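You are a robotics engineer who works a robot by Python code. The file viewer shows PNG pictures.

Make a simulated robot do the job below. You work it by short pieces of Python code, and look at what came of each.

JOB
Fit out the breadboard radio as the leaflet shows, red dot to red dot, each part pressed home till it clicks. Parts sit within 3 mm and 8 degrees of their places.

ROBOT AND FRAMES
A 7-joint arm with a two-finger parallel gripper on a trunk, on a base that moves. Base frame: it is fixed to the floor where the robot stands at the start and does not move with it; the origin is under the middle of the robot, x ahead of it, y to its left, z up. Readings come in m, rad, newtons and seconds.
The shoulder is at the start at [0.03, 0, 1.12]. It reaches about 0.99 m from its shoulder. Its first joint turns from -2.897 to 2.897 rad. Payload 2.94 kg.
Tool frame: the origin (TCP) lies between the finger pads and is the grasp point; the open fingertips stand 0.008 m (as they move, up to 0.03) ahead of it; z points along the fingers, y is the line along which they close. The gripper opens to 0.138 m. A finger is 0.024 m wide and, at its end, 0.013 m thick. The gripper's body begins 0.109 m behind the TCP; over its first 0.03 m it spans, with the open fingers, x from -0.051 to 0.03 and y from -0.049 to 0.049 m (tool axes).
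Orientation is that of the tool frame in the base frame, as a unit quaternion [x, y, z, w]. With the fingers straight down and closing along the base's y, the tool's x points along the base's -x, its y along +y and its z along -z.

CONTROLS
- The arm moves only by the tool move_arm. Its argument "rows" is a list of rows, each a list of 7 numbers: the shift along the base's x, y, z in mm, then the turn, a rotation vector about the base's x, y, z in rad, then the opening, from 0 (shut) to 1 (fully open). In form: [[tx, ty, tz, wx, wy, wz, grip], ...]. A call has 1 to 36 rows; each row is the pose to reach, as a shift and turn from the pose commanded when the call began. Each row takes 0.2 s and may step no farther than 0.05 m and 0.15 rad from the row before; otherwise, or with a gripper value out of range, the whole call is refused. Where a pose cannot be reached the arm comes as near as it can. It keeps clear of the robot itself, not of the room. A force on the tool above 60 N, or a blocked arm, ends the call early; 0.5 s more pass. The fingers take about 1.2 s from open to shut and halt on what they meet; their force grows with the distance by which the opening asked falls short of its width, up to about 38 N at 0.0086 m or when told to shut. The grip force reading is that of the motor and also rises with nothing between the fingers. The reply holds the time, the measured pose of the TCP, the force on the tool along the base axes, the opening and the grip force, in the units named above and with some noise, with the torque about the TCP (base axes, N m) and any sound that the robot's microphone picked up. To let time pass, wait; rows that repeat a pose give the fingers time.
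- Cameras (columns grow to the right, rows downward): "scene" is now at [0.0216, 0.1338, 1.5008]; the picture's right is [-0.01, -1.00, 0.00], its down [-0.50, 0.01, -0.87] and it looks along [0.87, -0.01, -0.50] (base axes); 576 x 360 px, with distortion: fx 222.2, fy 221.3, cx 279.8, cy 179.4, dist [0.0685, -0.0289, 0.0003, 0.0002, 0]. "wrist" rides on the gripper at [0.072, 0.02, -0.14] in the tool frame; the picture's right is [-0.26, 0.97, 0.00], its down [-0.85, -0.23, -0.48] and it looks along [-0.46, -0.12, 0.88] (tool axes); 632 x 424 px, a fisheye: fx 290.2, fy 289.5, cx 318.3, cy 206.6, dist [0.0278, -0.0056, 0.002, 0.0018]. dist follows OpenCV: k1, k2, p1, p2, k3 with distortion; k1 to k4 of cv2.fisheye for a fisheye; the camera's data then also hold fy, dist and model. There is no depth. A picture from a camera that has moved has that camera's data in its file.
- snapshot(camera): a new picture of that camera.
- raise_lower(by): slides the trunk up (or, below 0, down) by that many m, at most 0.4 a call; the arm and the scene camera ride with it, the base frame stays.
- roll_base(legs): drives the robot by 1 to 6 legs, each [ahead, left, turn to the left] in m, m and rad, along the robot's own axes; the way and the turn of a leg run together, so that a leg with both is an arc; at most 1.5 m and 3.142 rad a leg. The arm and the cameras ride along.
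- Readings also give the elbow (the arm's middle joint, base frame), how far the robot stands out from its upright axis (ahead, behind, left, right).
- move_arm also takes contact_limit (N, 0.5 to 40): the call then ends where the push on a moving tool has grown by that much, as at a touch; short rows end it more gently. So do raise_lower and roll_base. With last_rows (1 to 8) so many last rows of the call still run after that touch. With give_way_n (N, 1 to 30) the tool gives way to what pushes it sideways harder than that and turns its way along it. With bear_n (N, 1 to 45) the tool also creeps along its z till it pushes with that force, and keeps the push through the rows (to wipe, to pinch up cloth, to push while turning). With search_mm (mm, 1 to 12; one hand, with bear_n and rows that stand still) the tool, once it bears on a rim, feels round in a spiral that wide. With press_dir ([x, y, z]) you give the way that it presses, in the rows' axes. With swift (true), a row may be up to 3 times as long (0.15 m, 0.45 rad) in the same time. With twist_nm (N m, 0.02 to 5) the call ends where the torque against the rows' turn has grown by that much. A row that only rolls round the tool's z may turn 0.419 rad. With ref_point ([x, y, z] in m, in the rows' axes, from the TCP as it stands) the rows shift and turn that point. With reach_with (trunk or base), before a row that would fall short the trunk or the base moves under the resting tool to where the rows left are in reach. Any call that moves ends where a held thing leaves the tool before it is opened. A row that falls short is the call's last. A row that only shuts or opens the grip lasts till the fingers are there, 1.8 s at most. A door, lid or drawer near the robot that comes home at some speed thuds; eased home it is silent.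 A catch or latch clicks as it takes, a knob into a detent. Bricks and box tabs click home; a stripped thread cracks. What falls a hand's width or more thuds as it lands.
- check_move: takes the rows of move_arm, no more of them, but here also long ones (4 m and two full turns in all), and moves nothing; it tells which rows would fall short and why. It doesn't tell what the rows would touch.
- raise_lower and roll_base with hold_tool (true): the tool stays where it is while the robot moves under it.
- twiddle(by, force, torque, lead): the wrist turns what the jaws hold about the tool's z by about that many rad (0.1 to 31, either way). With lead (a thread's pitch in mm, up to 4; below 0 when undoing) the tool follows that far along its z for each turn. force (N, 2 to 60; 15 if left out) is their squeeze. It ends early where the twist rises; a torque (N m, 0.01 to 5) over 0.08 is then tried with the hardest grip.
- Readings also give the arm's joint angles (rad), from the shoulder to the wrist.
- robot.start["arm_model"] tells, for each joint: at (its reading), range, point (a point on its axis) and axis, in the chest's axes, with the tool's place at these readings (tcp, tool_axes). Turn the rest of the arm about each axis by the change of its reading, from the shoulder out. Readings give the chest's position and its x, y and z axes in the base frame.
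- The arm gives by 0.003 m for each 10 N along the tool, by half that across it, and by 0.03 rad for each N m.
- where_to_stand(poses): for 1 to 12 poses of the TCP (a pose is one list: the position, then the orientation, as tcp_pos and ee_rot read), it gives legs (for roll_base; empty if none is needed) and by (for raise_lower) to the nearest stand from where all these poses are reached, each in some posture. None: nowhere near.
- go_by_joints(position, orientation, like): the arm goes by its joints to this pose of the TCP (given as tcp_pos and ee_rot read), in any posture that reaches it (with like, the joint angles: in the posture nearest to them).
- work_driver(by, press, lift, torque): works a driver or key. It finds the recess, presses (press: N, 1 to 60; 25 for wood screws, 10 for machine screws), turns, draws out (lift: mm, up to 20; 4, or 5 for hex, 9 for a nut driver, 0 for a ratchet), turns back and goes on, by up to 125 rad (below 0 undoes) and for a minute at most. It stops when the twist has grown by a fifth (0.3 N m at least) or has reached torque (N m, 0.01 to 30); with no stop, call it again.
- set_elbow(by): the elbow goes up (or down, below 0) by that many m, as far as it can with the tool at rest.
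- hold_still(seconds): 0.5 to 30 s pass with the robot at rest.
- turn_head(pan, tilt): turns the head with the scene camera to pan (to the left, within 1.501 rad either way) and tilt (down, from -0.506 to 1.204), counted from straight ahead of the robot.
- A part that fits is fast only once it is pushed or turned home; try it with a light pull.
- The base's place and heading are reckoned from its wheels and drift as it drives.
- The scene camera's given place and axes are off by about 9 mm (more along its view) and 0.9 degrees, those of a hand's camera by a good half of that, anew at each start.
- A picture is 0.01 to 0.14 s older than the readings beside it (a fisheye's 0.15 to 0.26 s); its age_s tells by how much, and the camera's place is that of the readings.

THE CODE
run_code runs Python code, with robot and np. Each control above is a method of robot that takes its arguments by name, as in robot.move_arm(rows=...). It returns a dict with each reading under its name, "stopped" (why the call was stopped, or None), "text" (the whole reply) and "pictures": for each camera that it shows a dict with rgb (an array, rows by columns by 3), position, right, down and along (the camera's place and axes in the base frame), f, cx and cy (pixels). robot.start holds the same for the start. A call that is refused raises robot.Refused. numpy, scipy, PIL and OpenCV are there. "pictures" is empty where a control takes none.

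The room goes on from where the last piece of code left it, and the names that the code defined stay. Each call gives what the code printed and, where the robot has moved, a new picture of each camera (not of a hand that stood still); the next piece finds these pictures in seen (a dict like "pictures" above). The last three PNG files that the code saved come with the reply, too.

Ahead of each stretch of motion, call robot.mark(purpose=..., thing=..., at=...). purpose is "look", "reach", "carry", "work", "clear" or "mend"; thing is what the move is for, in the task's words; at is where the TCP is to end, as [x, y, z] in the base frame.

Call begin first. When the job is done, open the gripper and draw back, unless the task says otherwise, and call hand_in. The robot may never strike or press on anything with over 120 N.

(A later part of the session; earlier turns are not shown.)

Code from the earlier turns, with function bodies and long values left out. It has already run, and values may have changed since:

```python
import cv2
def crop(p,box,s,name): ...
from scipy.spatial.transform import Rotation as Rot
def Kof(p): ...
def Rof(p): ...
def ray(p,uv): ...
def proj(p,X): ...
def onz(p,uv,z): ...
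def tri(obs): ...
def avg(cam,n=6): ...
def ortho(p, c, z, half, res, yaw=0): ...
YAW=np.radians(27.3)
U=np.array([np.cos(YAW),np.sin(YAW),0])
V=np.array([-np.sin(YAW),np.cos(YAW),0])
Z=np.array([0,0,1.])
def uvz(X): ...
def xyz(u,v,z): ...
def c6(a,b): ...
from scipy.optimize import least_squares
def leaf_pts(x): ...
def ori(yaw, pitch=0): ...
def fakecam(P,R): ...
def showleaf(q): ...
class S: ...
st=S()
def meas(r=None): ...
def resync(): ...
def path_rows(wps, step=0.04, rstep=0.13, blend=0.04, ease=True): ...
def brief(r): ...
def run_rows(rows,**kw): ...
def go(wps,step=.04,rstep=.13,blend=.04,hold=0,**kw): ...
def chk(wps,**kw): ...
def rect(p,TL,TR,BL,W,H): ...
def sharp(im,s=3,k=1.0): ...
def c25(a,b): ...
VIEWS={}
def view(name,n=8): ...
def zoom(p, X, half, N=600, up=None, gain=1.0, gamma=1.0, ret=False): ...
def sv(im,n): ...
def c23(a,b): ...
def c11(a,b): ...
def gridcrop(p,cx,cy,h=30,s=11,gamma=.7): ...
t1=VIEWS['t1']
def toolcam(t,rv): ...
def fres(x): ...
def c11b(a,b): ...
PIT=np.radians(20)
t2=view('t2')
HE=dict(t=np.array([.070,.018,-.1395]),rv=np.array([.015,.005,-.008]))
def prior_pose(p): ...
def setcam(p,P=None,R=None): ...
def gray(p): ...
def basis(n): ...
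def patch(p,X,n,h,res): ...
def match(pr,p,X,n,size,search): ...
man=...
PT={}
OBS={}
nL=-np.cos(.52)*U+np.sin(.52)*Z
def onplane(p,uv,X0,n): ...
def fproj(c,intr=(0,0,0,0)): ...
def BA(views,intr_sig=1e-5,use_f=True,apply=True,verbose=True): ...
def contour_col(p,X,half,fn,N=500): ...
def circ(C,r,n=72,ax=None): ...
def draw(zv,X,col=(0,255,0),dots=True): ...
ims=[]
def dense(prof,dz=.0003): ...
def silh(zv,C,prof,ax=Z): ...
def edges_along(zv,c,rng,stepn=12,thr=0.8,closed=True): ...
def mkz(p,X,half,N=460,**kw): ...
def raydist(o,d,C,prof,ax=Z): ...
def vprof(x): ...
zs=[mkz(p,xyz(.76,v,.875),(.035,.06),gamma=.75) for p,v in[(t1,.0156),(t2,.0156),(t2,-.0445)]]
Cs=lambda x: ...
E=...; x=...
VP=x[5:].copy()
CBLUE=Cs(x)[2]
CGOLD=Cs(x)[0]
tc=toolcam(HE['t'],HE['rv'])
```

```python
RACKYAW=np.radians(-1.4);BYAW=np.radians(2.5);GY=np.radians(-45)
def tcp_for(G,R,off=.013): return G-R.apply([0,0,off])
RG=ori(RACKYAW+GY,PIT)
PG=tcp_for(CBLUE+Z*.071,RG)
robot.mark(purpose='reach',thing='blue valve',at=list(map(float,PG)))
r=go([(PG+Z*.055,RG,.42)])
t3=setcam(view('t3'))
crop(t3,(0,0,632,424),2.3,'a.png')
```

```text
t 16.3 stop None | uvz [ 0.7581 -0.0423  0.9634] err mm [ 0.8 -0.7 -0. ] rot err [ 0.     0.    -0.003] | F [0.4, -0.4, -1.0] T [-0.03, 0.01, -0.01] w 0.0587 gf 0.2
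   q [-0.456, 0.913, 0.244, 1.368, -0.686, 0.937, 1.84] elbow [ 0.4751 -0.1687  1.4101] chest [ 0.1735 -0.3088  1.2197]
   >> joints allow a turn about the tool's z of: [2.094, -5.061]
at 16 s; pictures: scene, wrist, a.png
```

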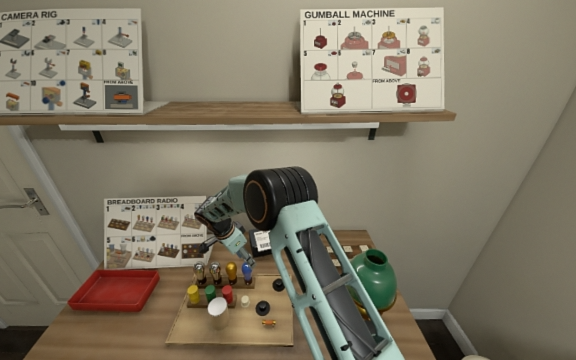

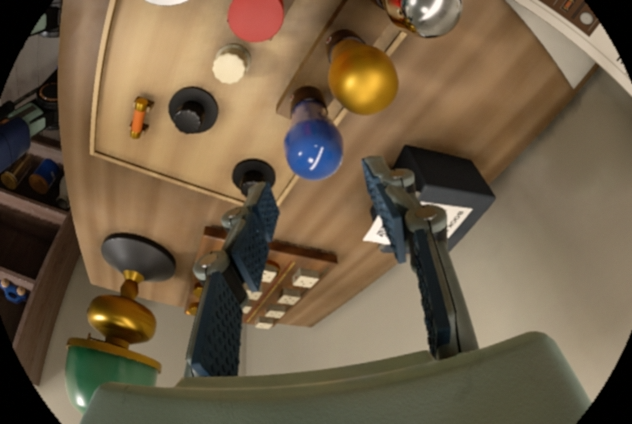

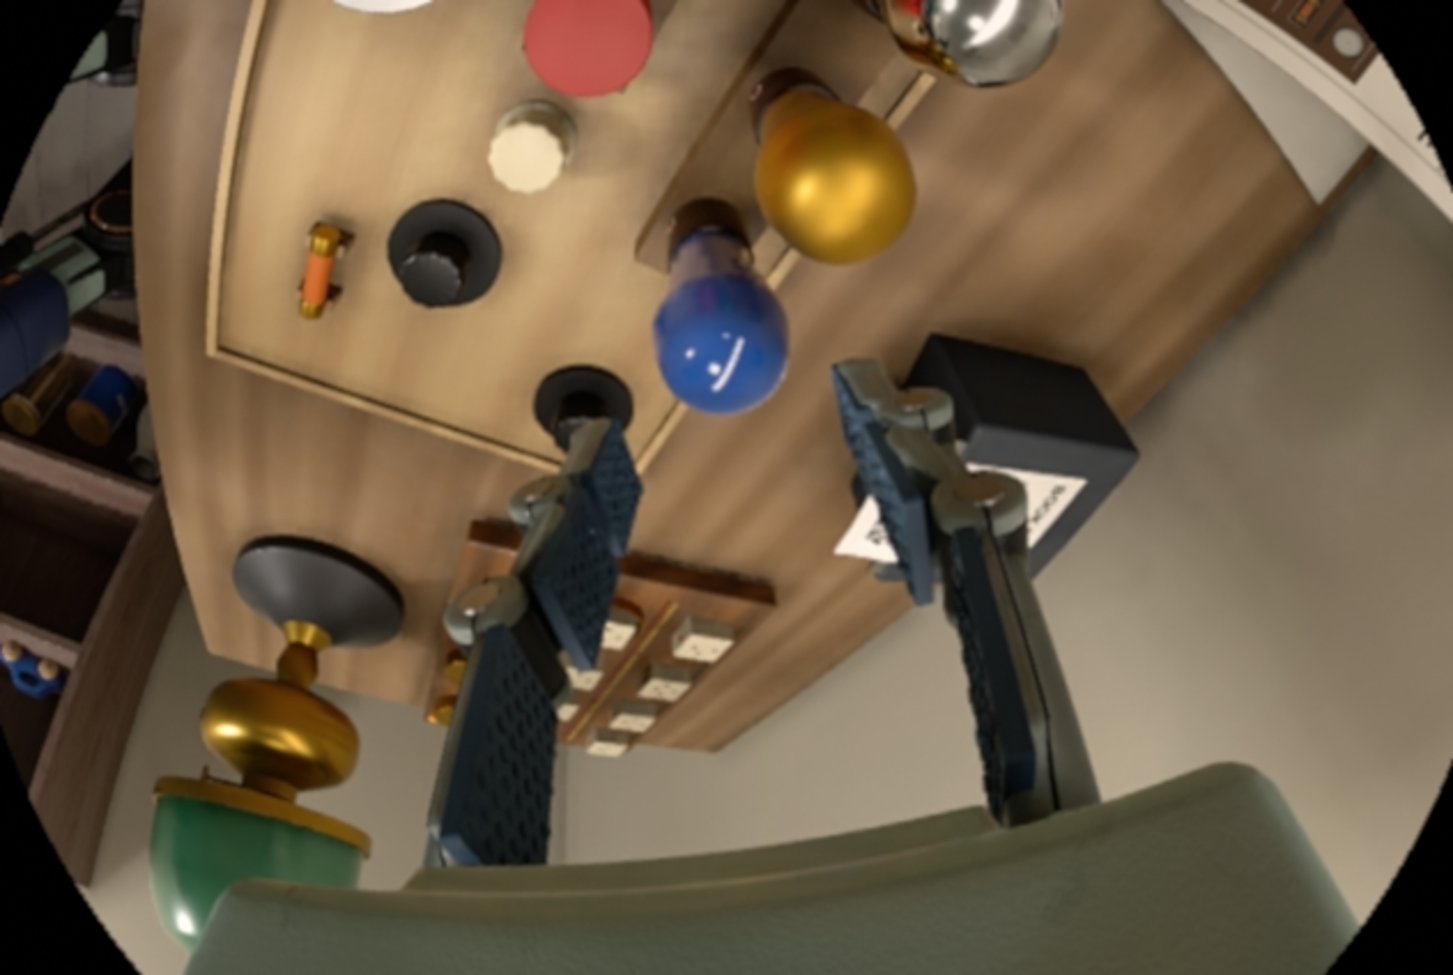

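```python
def ztip(w): return np.interp(w,[0,.03,.0587,.085,.1116,.1379],[.029,.030,.0285,.0248,.0178,.007])
def handmask(p,extra=None):
    tc=toolcam(HE['t'],HE['rv']);m=np.zeros((424,632),np.uint8);w=p['w'];zt=ztip(w)
    cv2.fillPoly(m,[np.array([(70,424),(95,378),(180,375),(430,346),(540,327),(600,424)])],1)
    for s in(-1,1):
        for (y0,y1,z0,z1) in[(w/2,w/2,zt,zt-.09),(w/2,.025,zt-.075,-.11)]:
            X=[[x,s*(y+d),z] for x in(-.015,.016) for d in(-.001,.024) for y,z in((y0,z0),(y1,z1))]
            cv2.fillConvexPoly(m,cv2.convexHull(proj(tc,X).astype(np.int32)),1)
    yy,xx=np.mgrid[:424,:632];m[np.hypot(xx-318,yy-207)>322]=1
    if extra is not None: cv2.fillConvexPoly(m,cv2.convexHull(proj(p,extra).astype(np.int32)),1)
    m[:2]=1;m[:,:2]=1;m[:,-2:]=1
    p['free']=cv2.distanceTransform(1-m,cv2.DIST_L2,3);return m
def isfree(p,X,size):
    if 'free' not in p: handmask(p)
    c=proj(p,X)
    if not(0<=c[0]<631 and 0<=c[1]<423): return False
    return p['free'][int(c[1]),int(c[0])]>size*1.1*290/np.linalg.norm(X-p['position'])
SIZE={}
def addknown(vn,search=.005,thr=.85,keys=None):
    p=VIEWS[vn];n_=0
    for k in (keys or list(OBS)):
        if vn in OBS[k] or k in DEAD: continue
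        X=PT[k];n=nL if k[0]=='L' or k[:2]=='lf' else Z;size=SIZE.get(k,.016)
        if not isfree(p,X,size): continue
        d=p['position']-X;d/=np.linalg.norm(d)
        if d@n<.35: continue
        vr=list(OBS[k])[0] if k[0] in'LF' else ('t2' if 't2' in OBS[k] else list(OBS[k])[0])
        pr=VIEWS[vr];uv,sc=match(pr,p,onplane(pr,OBS[k][vr][0],X,n),n,size,search)
        if sc>thr: OBS[k][vn]=(uv,.35);n_+=1
    print('known matched',n_)
def addnew(vn,others,zr=(.795,.85),size=.012,N=80,thr=.9):
    p=VIEWS[vn];handmask(p) if 'free' not in p else 0;n_=0
    m=(p['free']>14).astype(np.uint8)
    for k in OBS:
        if vn in OBS[k]: cv2.circle(m,tuple(int(a) for a in OBS[k][vn][0]),8,0,-1)
    cs=cv2.goodFeaturesToTrack(gray(p),N,.003,10,mask=m,blockSize=5)[:,0]
    for i,c in enumerate(cs):
        zz=np.arange(*zr,.002);best=[]
        X0=onz(p,c,.82)
        if np.linalg.norm(X0-p['position'])>.6 or not(.5<X0@U<1.05) or ray(p,c)[2]>0: continue
        ok=[o for o in others if isfree(VIEWS[o],X0,size)]
        if not ok: continue
        for z in zz:
            X=onz(p,c,z);T,_=patch(p,X,Z,8,size/8)
            best.append(max(cv2.matchTemplate(patch(VIEWS[o],X,Z,8,size/8)[0],T,cv2.TM_CCOEFF_NORMED)[0,0] for o in ok))
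        j=int(np.argmax(best))
        if j in(0,len(zz)-1): continue
        X=onz(p,c,zz[j]);o_={vn:(c.astype(float),.35)}
        for o in ok:
            uv,sc=match(p,VIEWS[o],X,Z,size,.003)
            if sc>thr:o_[o]=(uv,.35)
        if len(o_)>1:k='F%s_%d'%(vn,i);OBS[k]=o_;PT[k]=X;SIZE[k]=size;n_+=1
    print('new',n_)
DEAD={'gdot','s1dot','s2dot','k1','k2','k3','ck','tBR'}
addknown('t3');addnew('t3',['t1','t2']);addnew('t2',['t1','t3'])
for k,a in dict(ck=(526,158),tBR=(716,752),s4=(607,750),s3=(632,722),lab2=(1089,480),bFL=(470,540)).items():
    print(k,proj(t3,PT[k])-c23(*a),OBS[k].get('t3'))
OBS['ck']['t3']=(np.array(c23(526,158)),.5);OBS['tBR']['t3']=(np.array(c23(716,752)),.8)
X,bad=BA(['leaf2','t1','t2','t3']);print(bad)
for k in man:
    if k in X: print(k,uvz(X[k]))
```

```text
known matched 2
new 13
new 15
ck [-0.1285 -0.5832] None
tBR [-2.6672  2.3855] None
s4 [-0.9863  0.2061] None
s3 [-1.5418  0.7809] None
lab2 [-1.1005 -1.0418] None
bFL [ 0.6308 -2.8656] None
cost 56.5 t [ 0.0709  0.0178 -0.1387] [0.0007 0.0003 0.001 ] rv [ 0.012   0.0072 -0.008 ] [0.0021 0.0019 0.0013] intr [ 0. -0.  0.  0.] 
 fp [0.0332 0.0118 0.0006 0.0002 0.0067 0.0176 0.0282] med px 0.04 finger rms 0.89
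[[-0.0005 -0.0005 -0.0001  0.0007  0.0006 -0.0014]
 [ 0.0005  0.0006 -0.0002  0.004   0.0006  0.0018]
 [ 0.0003 -0.0005  0.0001 -0.0028 -0.0006 -0.0025]
 [-0.0003  0.0004  0.0002 -0.0015 -0.0003  0.0012]]
[('tBR', 't1', array([1.3, 0.6])), ('Ft2_69', 't3', array([-1. , -1.3]))]
trayBR [ 0.7979 -0.2123  0.8126]
bFL [ 0.7253 -0.2877  0.8124]
s1 [ 0.901  -0.3165  0.8402]
s2 [ 0.9028 -0.3918  0.8402]
s3 [ 0.9057 -0.4672  0.8402]
s4 [ 0.9107 -0.5412  0.8402]
c1 [ 0.8301 -0.3245  0.8402]
c2 [ 0.8337 -0.3999  0.8402]
c3 [ 0.8375 -0.4722  0.8402]
k1 [ 0.7558 -0.3316  0.8541]
k2 [ 0.76   -0.4273  0.8541]
k3 [ 0.7624 -0.5211  0.8541]
gdot [0.7475 0.0155 0.8348]
s2dot [0.7486 0.0755 0.8348]
s1dot [0.7502 0.1366 0.8348]
rackFL [0.7465 0.1597 0.8254]
ck [ 0.6847 -0.043   0.8314]
lab1 [ 0.869  -0.0787  0.8708]
lab2 [ 0.9781 -0.0471  0.8746]
lab3 [ 0.999  -0.1165  0.8756]
tBR [ 1.0688 -0.6024  0.8054]
lfB [0.9012 0.1642 0.8903]
at 16 s; pictures: none, as the robot has not moved
```

```python
def keep(z,e,extra=None):
    p=z['src']
    if 'free' not in p: handmask(p)
    if len(e)==0: return e
    uv=np.atleast_2d(proj(p,p['position']+np.atleast_2d(ray(z,e))))
    ok=np.array([(0<=a<631 and 0<=b<423 and p.get('free0',p['free'])[int(b),int(a)]>0) for a,b in uv])
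    return e[ok]
def fit_rev(views,C0,prof,free=(0,1),rngs=(16,8,6),half=None,out=None,gamma=.75,ax=Z,thr=.8):
    pr=np.array(prof);H=pr[:,1].max();Rm=pr[:,0].max();half=half or (Rm+H*.25+.008)
    zs=[mkz(p,C0+ax*H*.55,half,gamma=gamma,up=p['down']*1.0) for p in views]
    d=np.zeros(5)
    def model(d):
        a=Rot.from_rotvec(d[3]*U+d[4]*V).apply(ax);return C0+xyz(*d[:3]),a
    for rng in rngs:
        C,a=model(d)
        E=[keep(z,edges_along(z,silh(z,C,prof,a),rng,8,thr)) for z in zs];Ds=[ray(z,e) for z,e in zip(zs,E)]
        def f(y):
            dd=d.copy();dd[list(free)]=y;C,a=model(dd)
            return np.concatenate([raydist(z['position'],D,C,prof,a) for z,D in zip(zs,Ds)])/.0002
        r=least_squares(f,d[list(free)],loss='cauchy',x_scale=.001);d[list(free)]=r.x
    C,a=model(d)
    print('fit',uvz(C),'tilt deg',np.round(np.degrees(d[3:]),2),'med mm',np.round(np.median(abs(r.fun))*.2,2),'n',len(r.fun))
    if out:
        for z,e in zip(zs,E):
            for q in silh(z,C,prof,a)[::4]: z['rgb'][int(q[1]),int(q[0])]=(0,255,0)
            for q in e: cv2.circle(z['rgb'],(int(q[0]),int(q[1])),1,(255,0,0),-1)
        sv(np.hstack([z['rgb'] for z in zs]),out)
    return C,a
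VPR=vprof(VP)
CGOLD,_=fit_rev([t1,t2,t3],CGOLD,VPR,(0,1,2),out='a.png')
CBLUE,_=fit_rev([t2,t3],CBLUE,VPR,(0,1,2),out='b.png')
CBLUE,_=fit_rev([t3],CBLUE,VPR,(0,1))
print('pose-cmd',uvz(t3['pose'][0]-st.P),(t3['pose'][1]*st.R.inv()).as_rotvec())
```

```text
fit [0.763  0.015  0.8249] tilt deg [0. 0.] med mm 0.25 n 271
fit [ 0.7611 -0.0453  0.8248] tilt deg [0. 0.] med mm 0.27 n 185
fit [ 0.7612 -0.0453  0.8248] tilt deg [0. 0.] med mm 0.29 n 93
pose-cmd [-0.0003  0.0003 -0.0004] [-0.0014  0.     -0.0027]
at 16 s; pictures: a.png, b.png
```

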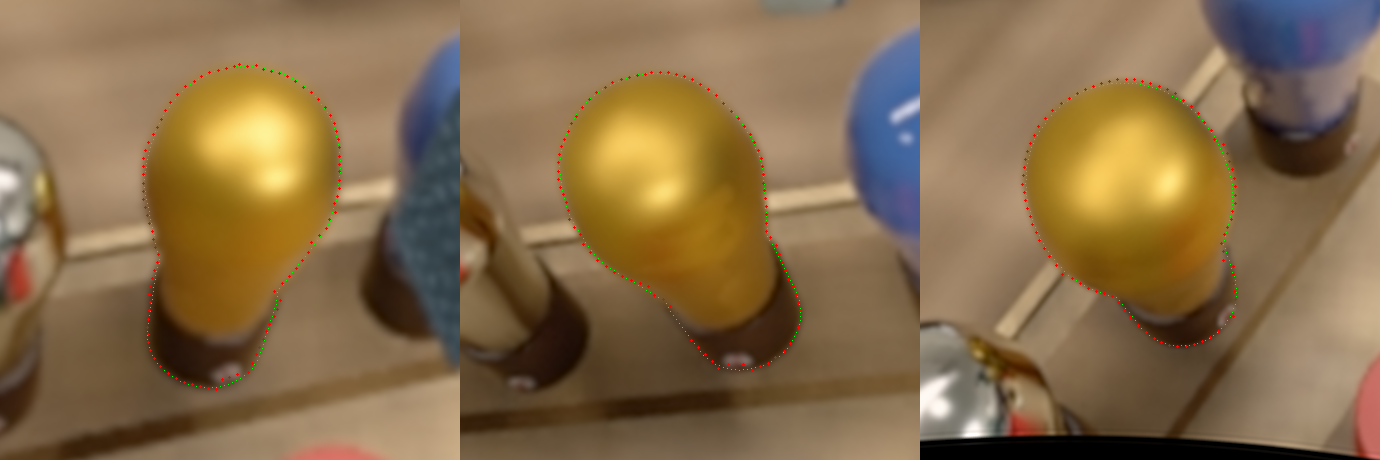

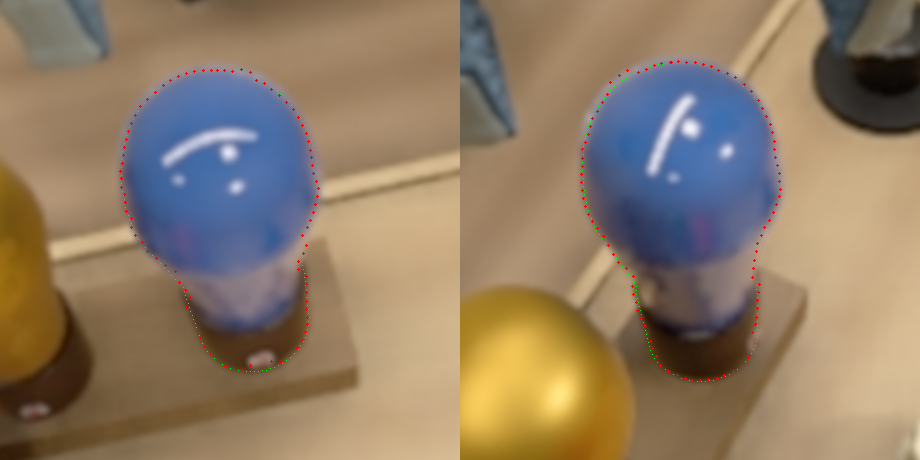

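```python
def gof(w): return float(np.clip(w/.1396,0,1))
def grip(w,n=1):
    return run_rows([[0,0,0,0,0,0,gof(w)]]*n)
PG=tcp_for(CBLUE+Z*.072,RG)
robot.mark(purpose='reach',thing='blue valve',at=list(map(float,PG)))
r=go([(PG,RG,gof(.055))],step=.02)
g0=setcam(view('g0',4))
r=grip(.033)
g1=setcam(view('g1',6))
fit_rev([g0],CBLUE,VPR,(0,1),out='a.png');fit_rev([g1],CBLUE,VPR,(0,1,3,4),out='b.png')
```

```text
t 17.4 stop None | uvz [ 0.7593 -0.0434  0.9083] err mm [ 1.2 -1.2 -0.7] rot err [-0.002  0.001 -0.004] | F [-0.5, 0.2, 0.1] T [-0.02, -0.03, 0.0] w 0.055 gf 0.1
   q [-0.466, 1.016, 0.227, 1.347, -0.731, 0.867, 1.892] elbow [ 0.4941 -0.1608  1.3826] chest [ 0.1738 -0.3087  1.2206]
   >> joints allow a turn about the tool's z of: [2.094, -5.061]
t 19.0 stop None | uvz [ 0.7593 -0.0433  0.9087] err mm [ 1.2 -1.2 -0.3] rot err [ 0.     0.    -0.003] | F [-0.3, -0.1, 0.0] T [0.01, 0.01, -0.02] w 0.0417 gf 37.3
   q [-0.466, 1.014, 0.227, 1.349, -0.731, 0.867, 1.892] elbow [ 0.4909 -0.1586  1.38  ] chest [ 0.1737 -0.3086  1.2205]
   >> mean force: [-0.19, -0.09, 0.15]
   >> joints allow a turn about the tool's z of: [2.094, -5.061]
fit [ 0.762  -0.045   0.8248] tilt deg [0. 0.] med mm 0.32 n 104
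fit [ 0.7616 -0.0458  0.8248] tilt deg [0.49 0.44] med mm 0.28 n 75
at 19 s; pictures: scene, wrist, a.png, b.png
```

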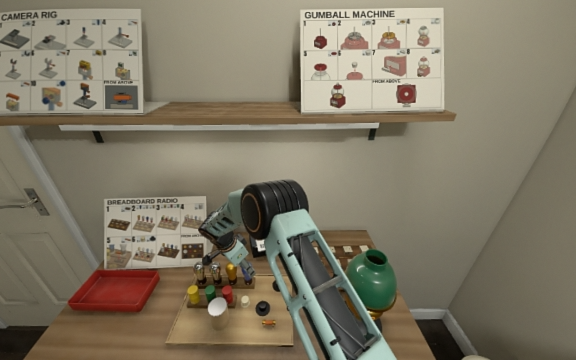

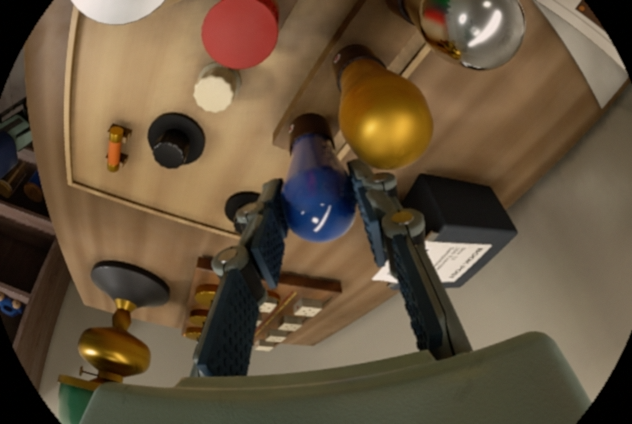

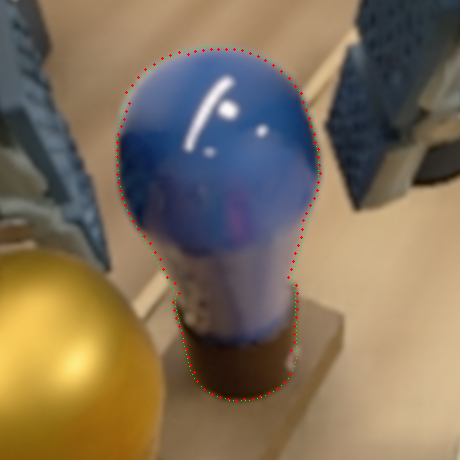

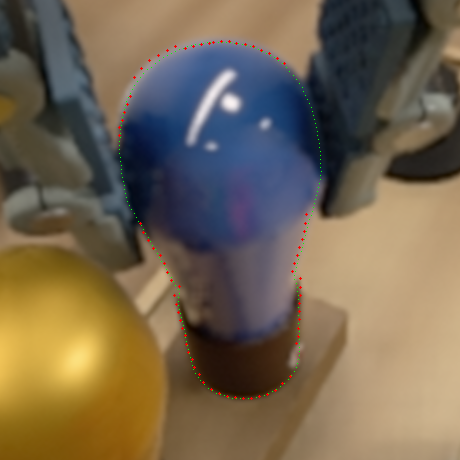

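```python
def localize(vn,search=.004,keys=None,sigP=.0007,sigR=.0025,show=True):
    p=VIEWS[vn];addknown(vn,search,keys=keys)
    ks=[k for k in OBS if vn in OBS[k]];X=np.array([PT[k] for k in ks]);uv=np.array([OBS[k][vn][0] for k in ks]);P0,R0_=prior_pose(p)
    def f(d):
        setcam(p,P0+d[:3],Rot.from_rotvec(d[3:])*R0_);e=(np.atleast_2d(proj(p,X))-uv)/.35
        n2=(e**2).sum(1,keepdims=True)+1e-9;e=e*np.sqrt(np.log1p(n2/4)/(n2/4))
        return np.r_[e.ravel(),d[:3]/sigP,d[3:]/sigR]
    r=least_squares(f,np.zeros(6),x_scale=.001);f(r.x)
    if show: print(vn,'n',len(ks),'d',r.x,'res',np.round(np.median(np.hypot(*(np.atleast_2d(proj(p,X))-uv).T)),2),'pose-cmd',uvz(p['pose'][0]-p['cmd'][0]))
localize('g1');localize('g0')
fit_rev([g0],CBLUE,VPR,(0,1))
C,a=fit_rev([g1],CBLUE,VPR,(0,1,3,4))
def totool(p,C,a): P,R=p['pose'];return R.inv().apply(C-P),R.inv().apply(a)
def fromtool(p,c,a): P,R=p['pose'];return P+R.apply(c),R.apply(a)
held=totool(g1,C,a);print(held)
RP=ori(BYAW+GY,PIT)
PH=PT['s3']+Z*.032-RP.apply(held[0])
robot.mark(purpose='carry',thing='blue valve',at=list(map(float,PH-Z*.032)))
r=go([(st.P+Z*.025,None,None)],step=.006)
```

```text
known matched 16
g1 n 16 d [-0.0005  0.0005 -0.0004 -0.002  -0.0002 -0.0026] res 0.33 pose-cmd [ 0.0008  0.0001 -0.0005]
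known matched 12
g0 n 12 d [-0.0014 -0.      0.0014 -0.0017  0.0004 -0.0018] res 0.44 pose-cmd [-0.0002 -0.      0.001 ]
fit [ 0.7611 -0.0452  0.8248] tilt deg [0. 0.] med mm 0.29 n 103
fit [ 0.7612 -0.0452  0.8248] tilt deg [0.14 0.12] med mm 0.24 n 77
(array([ 0.0251, -0.0004,  0.08  ]), array([-0.3459, -0.0021, -0.9383]))
t 20.6 stop None | uvz [ 0.7578 -0.0419  0.9342] err mm [-0.3  0.2  0.2] rot err [ 0.     0.    -0.003] | F [0.6, -0.3, -1.1] T [-0.03, 0.0, 0.02] w 0.0421 gf 37.9
   q [-0.459, 0.965, 0.236, 1.363, -0.71, 0.897, 1.869] elbow [ 0.4837 -0.1604  1.4004] chest [ 0.1736 -0.3087  1.2205]
   >> joints allow a turn about the tool's z of: [2.094, -5.061]
at 21 s; pictures: scene, wrist
```

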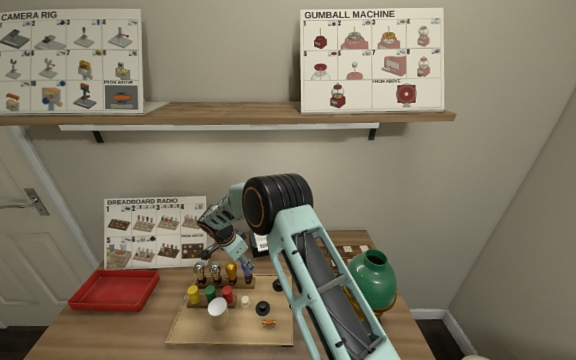

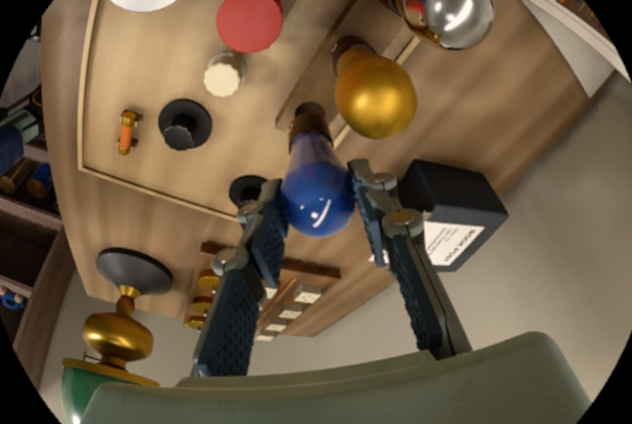

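```python
g2=setcam(view('g2',8));localize('g2')
C0,a0=fromtool(g2,*held)
print(uvz(C0))
C,a=fit_rev([g2],C0,VPR,(0,1,2,3,4),ax=a0,out='a.png',rngs=(20,10,6));print(totool(g2,C,a))
sv(np.hstack([gridcrop(p,315,170,80,3) for p in(g0,g1,g2)]),'b.png')
sv(np.hstack([gridcrop(p,310,125,30,11,.55) for p in(g1,g2)]),'c.png')
```

```text
known matched 18
g2 n 18 d [ 0.0002 -0.0009 -0.0012 -0.0021  0.0001 -0.0017] res 0.29 pose-cmd [-0.     -0.0009 -0.0009]
[ 0.7602 -0.0461  0.8493]
fit [ 0.7605 -0.0483  0.8454] tilt deg [-1.48  0.04] med mm 0.29 n 77
(array([ 0.0248, -0.0016,  0.0842]), array([-0.3286,  0.0162, -0.9443]))
at 21 s; pictures: a.png, b.png, c.png
```

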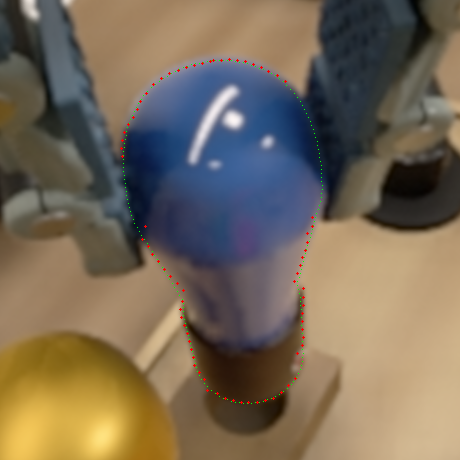

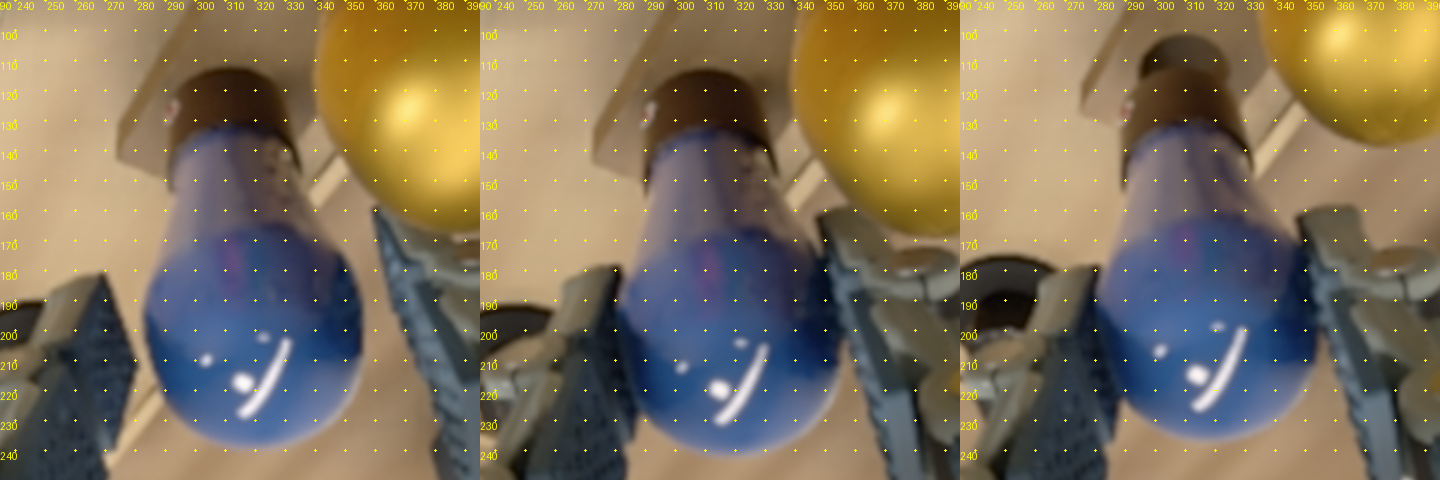

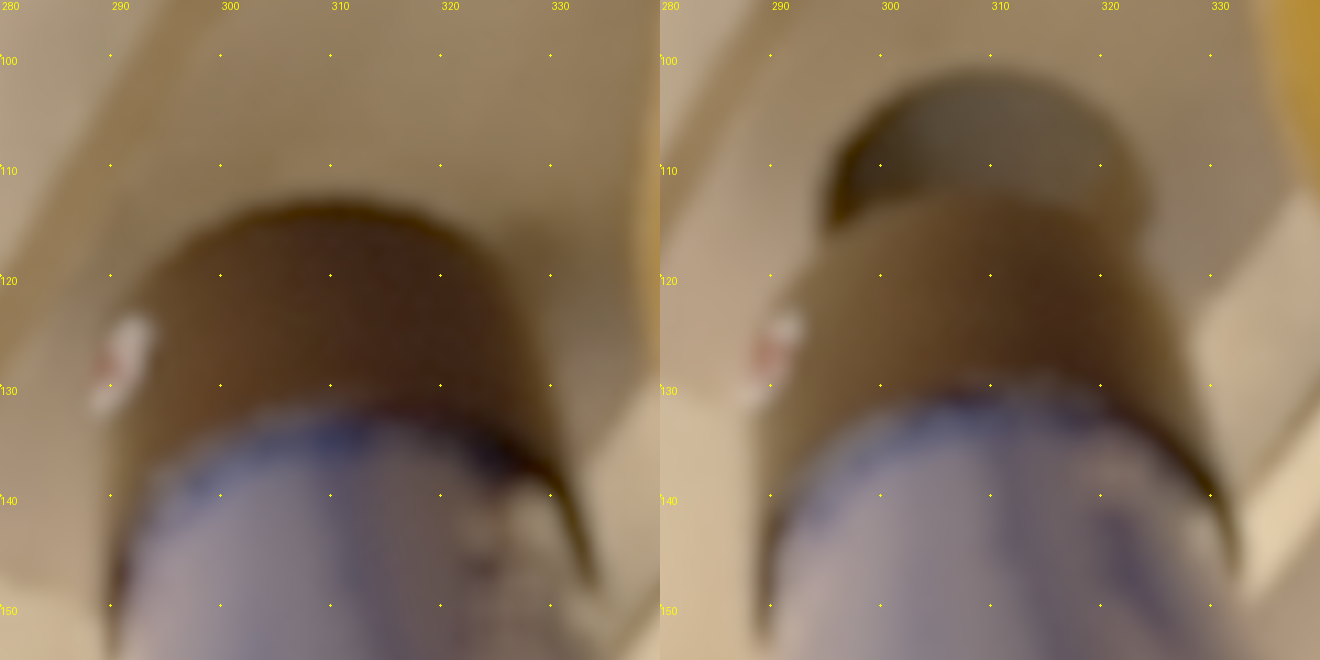

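```python
held2=totool(g2,C,a)
PH=PT['s3']+Z*.036-RP.apply(held2[0])
mid=(st.P+PH)/2;mid[2]=.985
r=go([(np.r_[st.P[:2]*.9+PH[:2]*.1,.98],None,None),(np.r_[st.P[:2]*.1+PH[:2]*.9,.985],RP,None),(PH,RP,None)])
h1=setcam(view('h1',8))
C0,a0=fromtool(h1,*held2)
C,a=fit_rev([h1],C0,VPR,(0,1,2,3,4),ax=a0,out='a.png',rngs=(20,10,6));print(totool(h1,C,a))
crop(h1,(0,0,632,424),2.3,'b.png')
```

```text
t 23.7 stop None | uvz [ 0.9035 -0.4617  0.9625] err mm [ 0.7  0.6 -1.4] rot err [-0.004 -0.001 -0.004] | F [0.1, -0.3, 0.0] T [0.0, -0.03, 0.03] w 0.0421 gf 37.9
   q [0.295, 1.047, 0.318, 1.117, -0.67, 0.801, 0.991] elbow [ 0.5183 -0.3974  1.3733] chest [ 0.1737 -0.3086  1.2196]
   >> joints allow a turn about the tool's z of: [2.793, -4.189]
fit [ 0.9067 -0.4673  0.8761] tilt deg [-0.5  -0.58] med mm 0.14 n 69
(array([ 0.0246, -0.0016,  0.0834]), array([-0.3159,  0.0158, -0.9487]))
at 24 s; pictures: scene, wrist, a.png, b.png
```

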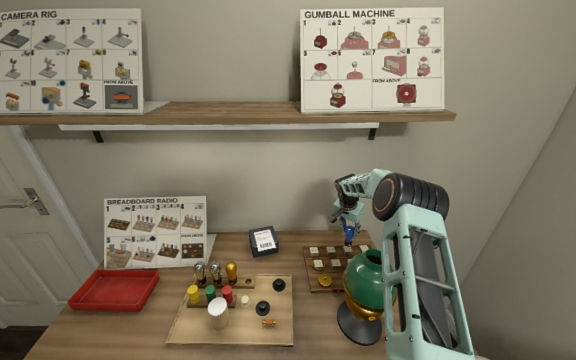

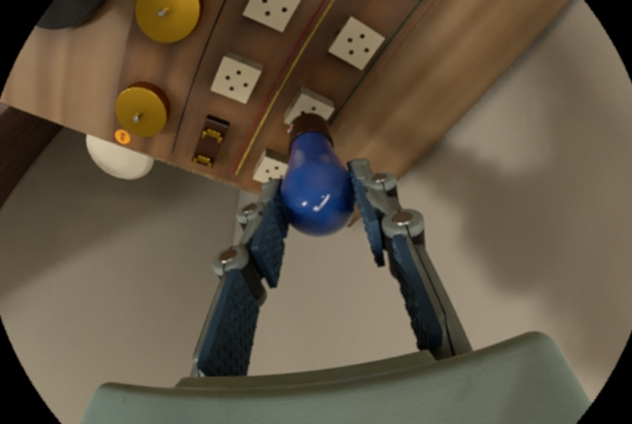

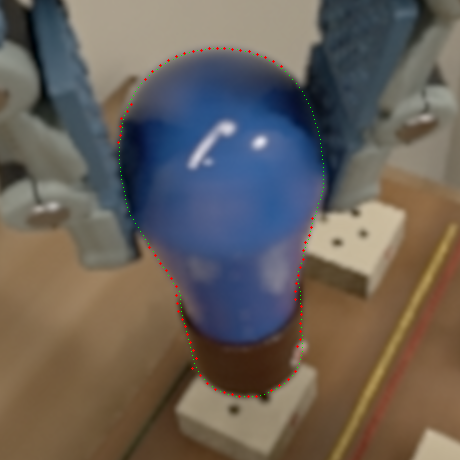

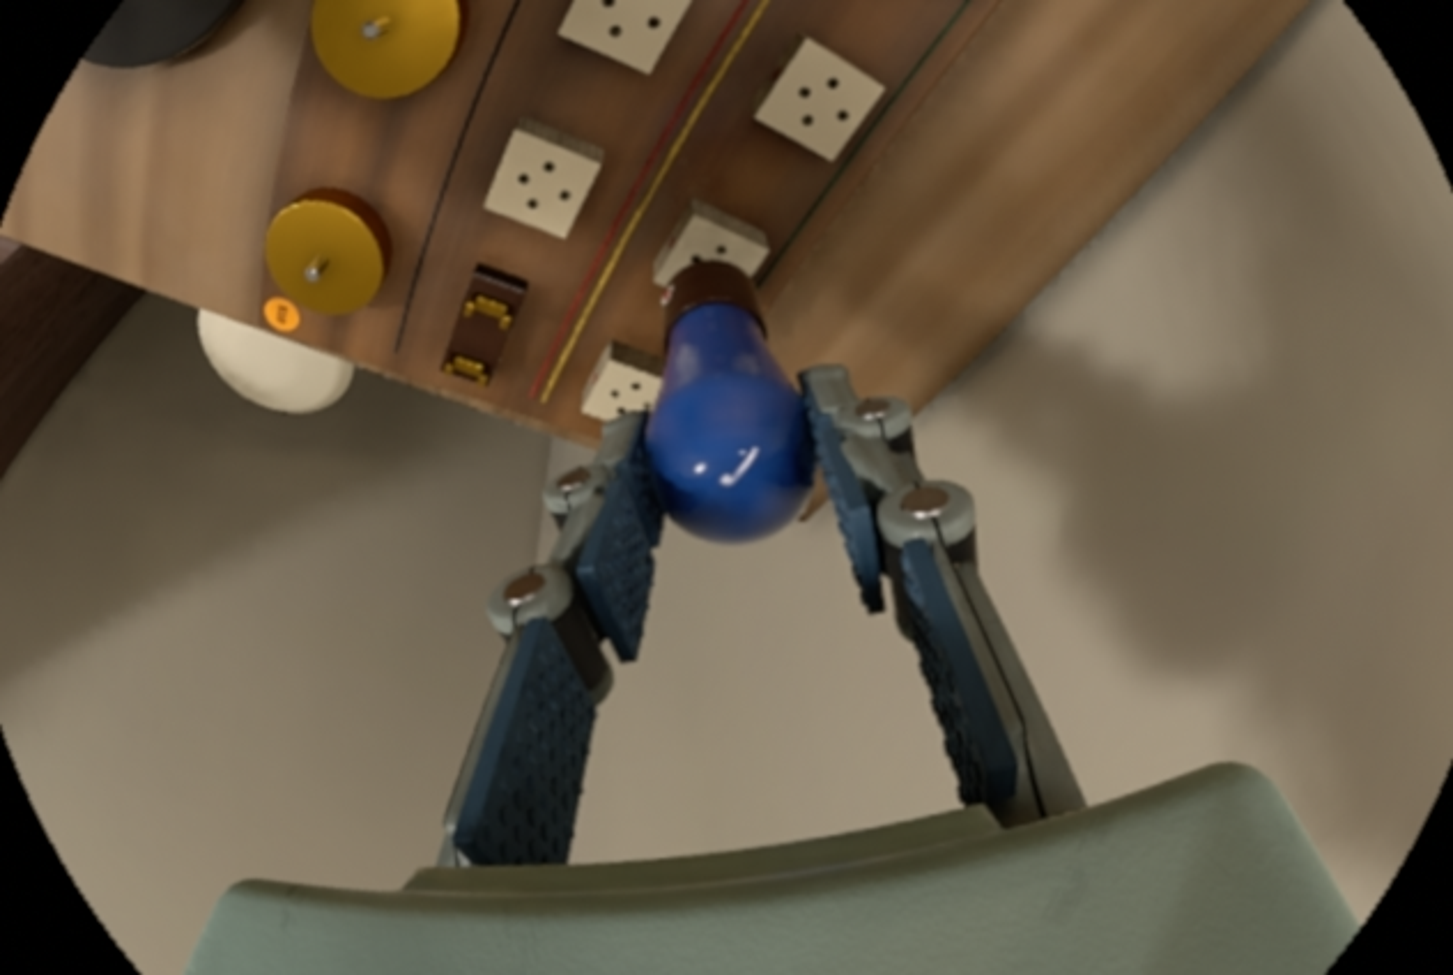

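```python
def orthoz(p,c,half,res,yaw):
    q=dict(p);q['rgb']=p['rgbf'];return ortho(q,c,c[2],half,res,yaw)
def holes(p,X,yaw=BYAW):
    res=.0002;im=orthoz(p,X,.0135,res,YAW+yaw).mean(2);n=im.shape[0]
    bg=np.percentile(im,70);d=cv2.GaussianBlur((bg-im)/bg,(0,0),3)
    from scipy.ndimage import maximum_filter
    ys,xs=np.nonzero((d==maximum_filter(d,21))&(d>.2));out=[]
    f=np.array([np.cos(YAW+yaw),np.sin(YAW+yaw),0]);l=np.cross(Z,f)
    for y,x in zip(ys,xs):
        if min(x,y,n-1-x,n-1-y)<13: continue
        w=np.clip(d[y-12:y+13,x-12:x+13]-d[y,x]*.4,0,None);yy,xx=np.mgrid[-12:13,-12:13]
        cx=x+(w*xx).sum()/w.sum();cy=y+(w*yy).sum()/w.sum()
        out.append(X-l*(cx-n/2)*res+f*(n/2-cy)*res)
    return out
for k in['s2','c3','c2','s4','s3']:
    print(k,[np.round(uvz(h-PT[k])[:2]*1000,2) for h in holes(h1,PT[k])])
sv(np.hstack([np.clip(orthoz(h1,PT[k],.028,.00012,YAW+BYAW)*1.3,0,255).astype(np.uint8) for k in['s2','c3','s3']]),'a.png')
s5=avg('scene',10);crop(s5,(325,205,385,265),14,'b.png')
```

```text
88]), array([-9.63,  2.68]), array([-9.62,  2.48]), array([-9.61,  2.28]), array([-9.6 ,  2.08]), array([-9.59,  1.88]), array([-9.58,  1.68]), array([-9.57,  1.48]), array([-9.57,  1.28]), array([-9.56,  1.08]), array([-9.55,  0.88]), array([-10.17,  10.47]), array([-10.16,  10.27]), array([-10.15,  10.07]), array([-10.14,   9.87]), array([-10.13,   9.67]), array([-10.12,   9.47]), array([-10.11,   9.27]), array([-10.11,   9.07]), array([-10.1 ,   8.87]), array([-10.09,   8.67]), array([-10.08,   8.47]), array([-10.07,   8.27]), array([-10.06,   8.07]), array([-10.05,   7.87]), array([-10.04,   7.67]), array([-10.04,   7.47]), array([-10.03,   7.27]), array([-10.02,   7.07]), array([-10.01,   6.87]), array([-10.  ,   6.67]), array([-9.99,  6.47]), array([-9.98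,  6.27]), array([-9.97,  6.07]), array([-9.97,  5.87]), array([-9.96,  5.67]), array([-9.95,  5.47]), array([-9.94,  5.27]), array([-9.93,  5.07]), array([-9.92,  4.87]), array([-9.91,  4.67]), array([-9.9 ,  4.47]), array([-9.9 ,  4.27]), array([-9.89,  4.07]), array([-9.88,  3.87]), array([-9.87,  3.67]), array([-9.86,  3.47]), array([-9.85,  3.27]), array([-9.84,  3.07]), array([-9.83,  2.87]), array([-9.83,  2.67]), array([-9.82,  2.47]), array([-9.81,  2.27]), array([-9.8 ,  2.07]), array([-9.79,  1.87]), array([-9.78,  1.67]), array([-9.77,  1.48]), array([-9.76,  1.28]), array([-9.76,  1.08]), array([-9.75,  0.88]), array([-9.74,  0.68]), array([-10.37,  10.46]), array([-10.36,  10.26]), array([-10.35,  10.06]), array([-10.34,   9.86]), array([-10.33,   9.66]), array([-10.32,   9.46]), array([-10.31,   9.26]), array([-10.3 ,   9.06]), array([-10.3 ,   8.86]), array([-10.29,   8.66]), array([-10.28,   8.46]), array([-10.27,   8.26]), array([-10.26,   8.06]), array([-10.25,   7.86]), array([-10.24,   7.66]), array([-10.24,   7.46]), array([-10.23,   7.26]), array([-10.22,   7.06]), array([-10.21,   6.86]), array([-10.2 ,   6.66]), array([-10.19,   6.46]), array([-10.18,   6.26]), array([-10.17,   6.06]), array([-10.17,   5.86]), array([-10.16,   5.66]), array([-10.15,   5.46]), array([-10.14,   5.26]), array([-10.13,   5.06]), array([-10.12,   4.86]), array([-10.11,   4.66]), array([-10.1 ,   4.46]), array([-10.1 ,   4.26]), array([-10.09,   4.06]), array([-10.08,   3.86]), array([-10.07,   3.66]), array([-10.06,   3.46]), array([-10.05,   3.26]), array([-10.04,   3.06]), array([-10.03,   2.87]), array([-10.03,   2.67]), array([-10.02,   2.47]), array([-10.01,   2.27]), array([-10.  ,   2.07]), array([-9.99,  1.87]), array([-9.98,  1.67]), array([-9.97,  1.47]), array([-9.96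,  1.27]), array([-9.96,  1.07]), array([-9.95,  0.87]), array([-9.94,  0.67]), array([-10.57,  10.45]), array([-10.56,  10.25]), array([-10.55,  10.05]), array([-10.54,   9.85]), array([-10.53,   9.65]), array([-10.52,   9.45]), array([-10.51,   9.25]), array([-10.5 ,   9.05]), array([-10.5 ,   8.85]), array([-10.49,   8.65]), array([-10.48,   8.45]), array([-10.47,   8.25]), array([-10.46,   8.05]), array([-10.45,   7.85]), array([-10.44,   7.65]), array([-10.43,   7.45]), array([-10.43,   7.25]), array([-10.42,   7.05]), array([-10.41,   6.85]), array([-10.4 ,   6.65]), array([-10.39,   6.45]), array([-10.38,   6.25]), array([-10.37,   6.05]), array([-10.37,   5.85]), array([-10.36,   5.65]), array([-10.35,   5.45]), array([-10.34,   5.25]), array([-10.33,   5.05]), array([-10.32,   4.85]), array([-10.31,   4.65]), array([-10.3 ,   4.45]), array([-10.3 ,   4.25]), array([-10.29,   4.06]), array([-10.28,   3.86]), array([-10.27,   3.66]), array([-10.26,   3.46]), array([-10.25,   3.26]), array([-10.24,   3.06]), array([-10.23,   2.86]), array([-10.23,   2.66]), array([-10.22,   2.46]), array([-10.21,   2.26]), array([-10.2 ,   2.06]), array([-10.19,   1.86]), array([-10.18,   1.66]), array([-10.17,   1.46]), array([-10.16,   1.26]), array([-10.16,   1.06]), array([-10.15,   0.86]), array([-10.14,   0.66]), array([-10.13,   0.46]), array([-10.77,  10.44]), array([-10.76,  10.24]), array([-10.75,  10.04]), array([-10.74,   9.84]), array([-10.73,   9.64]), array([-10.72,   9.44]), array([-10.71,   9.24]), array([-10.7 ,   9.04]), array([-10.7 ,   8.84]), array([-10.69,   8.64]), array([-10.68,   8.44]), array([-10.67,   8.24]), array([-10.66,   8.04]), array([-10.65,   7.84]), array([-10.64,   7.64]), array([-10.63,   7.44]), array([-10.63,   7.24]), array([-10.62,   7.04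]), array([-10.61,   6.84]), array([-10.6 ,   6.64]), array([-10.59,   6.44]), array([-10.58,   6.24]), array([-10.57,   6.04]), array([-10.56,   5.84]), array([-10.56,   5.64]), array([-10.55,   5.45]), array([-10.54,   5.25]), array([-10.53,   5.05]), array([-10.52,   4.85]), array([-10.51,   4.65]), array([-10.5 ,   4.45]), array([-10.5 ,   4.25]), array([-10.49,   4.05]), array([-10.48,   3.85]), array([-10.47,   3.65]), array([-10.46,   3.45]), array([-10.45,   3.25]), array([-10.44,   3.05]), array([-10.43,   2.85]), array([-10.43,   2.65]), array([-10.42,   2.45]), array([-10.41,   2.25]), array([-10.4 ,   2.05]), array([-10.39,   1.85]), array([-10.38,   1.65]), array([-10.37,   1.45]), array([-10.36,   1.25]), array([-10.36,   1.05]), array([-10.35,   0.85]), array([-10.34,   0.65]), array([-10.33,   0.45]), array([-10.97,  10.43]), array([-10.96,  10.23]), array([-10.95,  10.03]), array([-10.94,   9.83]), array([-10.93,   9.63]), array([-10.92,   9.43]), array([-10.91,   9.23]), array([-10.9 ,   9.03]), array([-10.9 ,   8.83]), array([-10.89,   8.63]), array([-10.88,   8.43]), array([-10.87,   8.23]), array([-10.86,   8.03]), array([-10.85,   7.83]), array([-10.84,   7.63]), array([-10.83,   7.43]), array([-10.83,   7.23]), array([-10.82,   7.03]), array([-10.81,   6.84]), array([-10.8 ,   6.64]), array([-10.79,   6.44]), array([-10.78,   6.24]), array([-10.77,   6.04]), array([-10.76,   5.84]), array([-10.76,   5.64]), array([-10.75,   5.44]), array([-10.74,   5.24]), array([-10.73,   5.04]), array([-10.72,   4.84]), array([-10.71,   4.64]), array([-10.7 ,   4.44]), array([-10.7 ,   4.24]), array([-10.69,   4.04]), array([-10.68,   3.84]), array([-10.67,   3.64]), array([-10.66,   3.44]), array([-10.65,   3.24]), array([-10.64,   3.04]), array([-10.63,   2.84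]), array([-10.63,   2.64]), array([-10.62,   2.44]), array([-10.61,   2.24]), array([-10.6 ,   2.04]), array([-10.59,   1.84]), array([-10.58,   1.64]), array([-10.57,   1.44]), array([-10.56,   1.24]), array([-10.56,   1.04]), array([-10.55,   0.84]), array([-10.54,   0.64]), array([-10.53,   0.44]), array([-10.52,   0.24]), array([-11.17,  10.42]), array([-11.16,  10.22]), array([-11.15,  10.02]), array([-11.14,   9.82]), array([-11.13,   9.62]), array([-11.12,   9.42]), array([-11.11,   9.22]), array([-11.1 ,   9.02]), array([-11.1 ,   8.82]), array([-11.09,   8.62]), array([-11.08,   8.42]), array([-11.07,   8.22]), array([-11.06,   8.03]), array([-11.05,   7.83]), array([-11.04,   7.63]), array([-11.03,   7.43]), array([-11.03,   7.23]), array([-11.02,   7.03]), array([-11.01,   6.83]), array([-11.  ,   6.63]), array([-10.99,   6.43]), array([-10.98,   6.23]), array([-10.97,   6.03]), array([-10.96,   5.83]), array([-10.96,   5.63]), array([-10.95,   5.43]), array([-10.94,   5.23]), array([-10.93,   5.03]), array([-10.92,   4.83]), array([-10.91,   4.63]), array([-10.9 ,   4.43]), array([-10.89,   4.23]), array([-10.89,   4.03]), array([-10.88,   3.83]), array([-10.87,   3.63]), array([-10.86,   3.43]), array([-10.85,   3.23]), array([-10.84,   3.03]), array([-10.83,   2.83]), array([-10.83,   2.63]), array([-10.82,   2.43]), array([-10.81,   2.23]), array([-10.8 ,   2.03]), array([-10.79,   1.83]), array([-10.78,   1.63]), array([-10.77,   1.43]), array([-10.76,   1.23]), array([-10.76,   1.03]), array([-10.75,   0.83]), array([-10.74,   0.63]), array([-10.73,   0.43]), array([-10.72,   0.23])]
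s4 [array([5.27, 2.09]), array([-0.94, -6.17])]
s3 [array([ 9.85, -7.87]), array([ 7.23, -4.41]), array([6.07, 3.5 ]), array([ 6.72, -9.41]), array([ 4.66, -6.06]), array([ 1.42, -5.85])]
at 24 s; pictures: a.png, b.png
```

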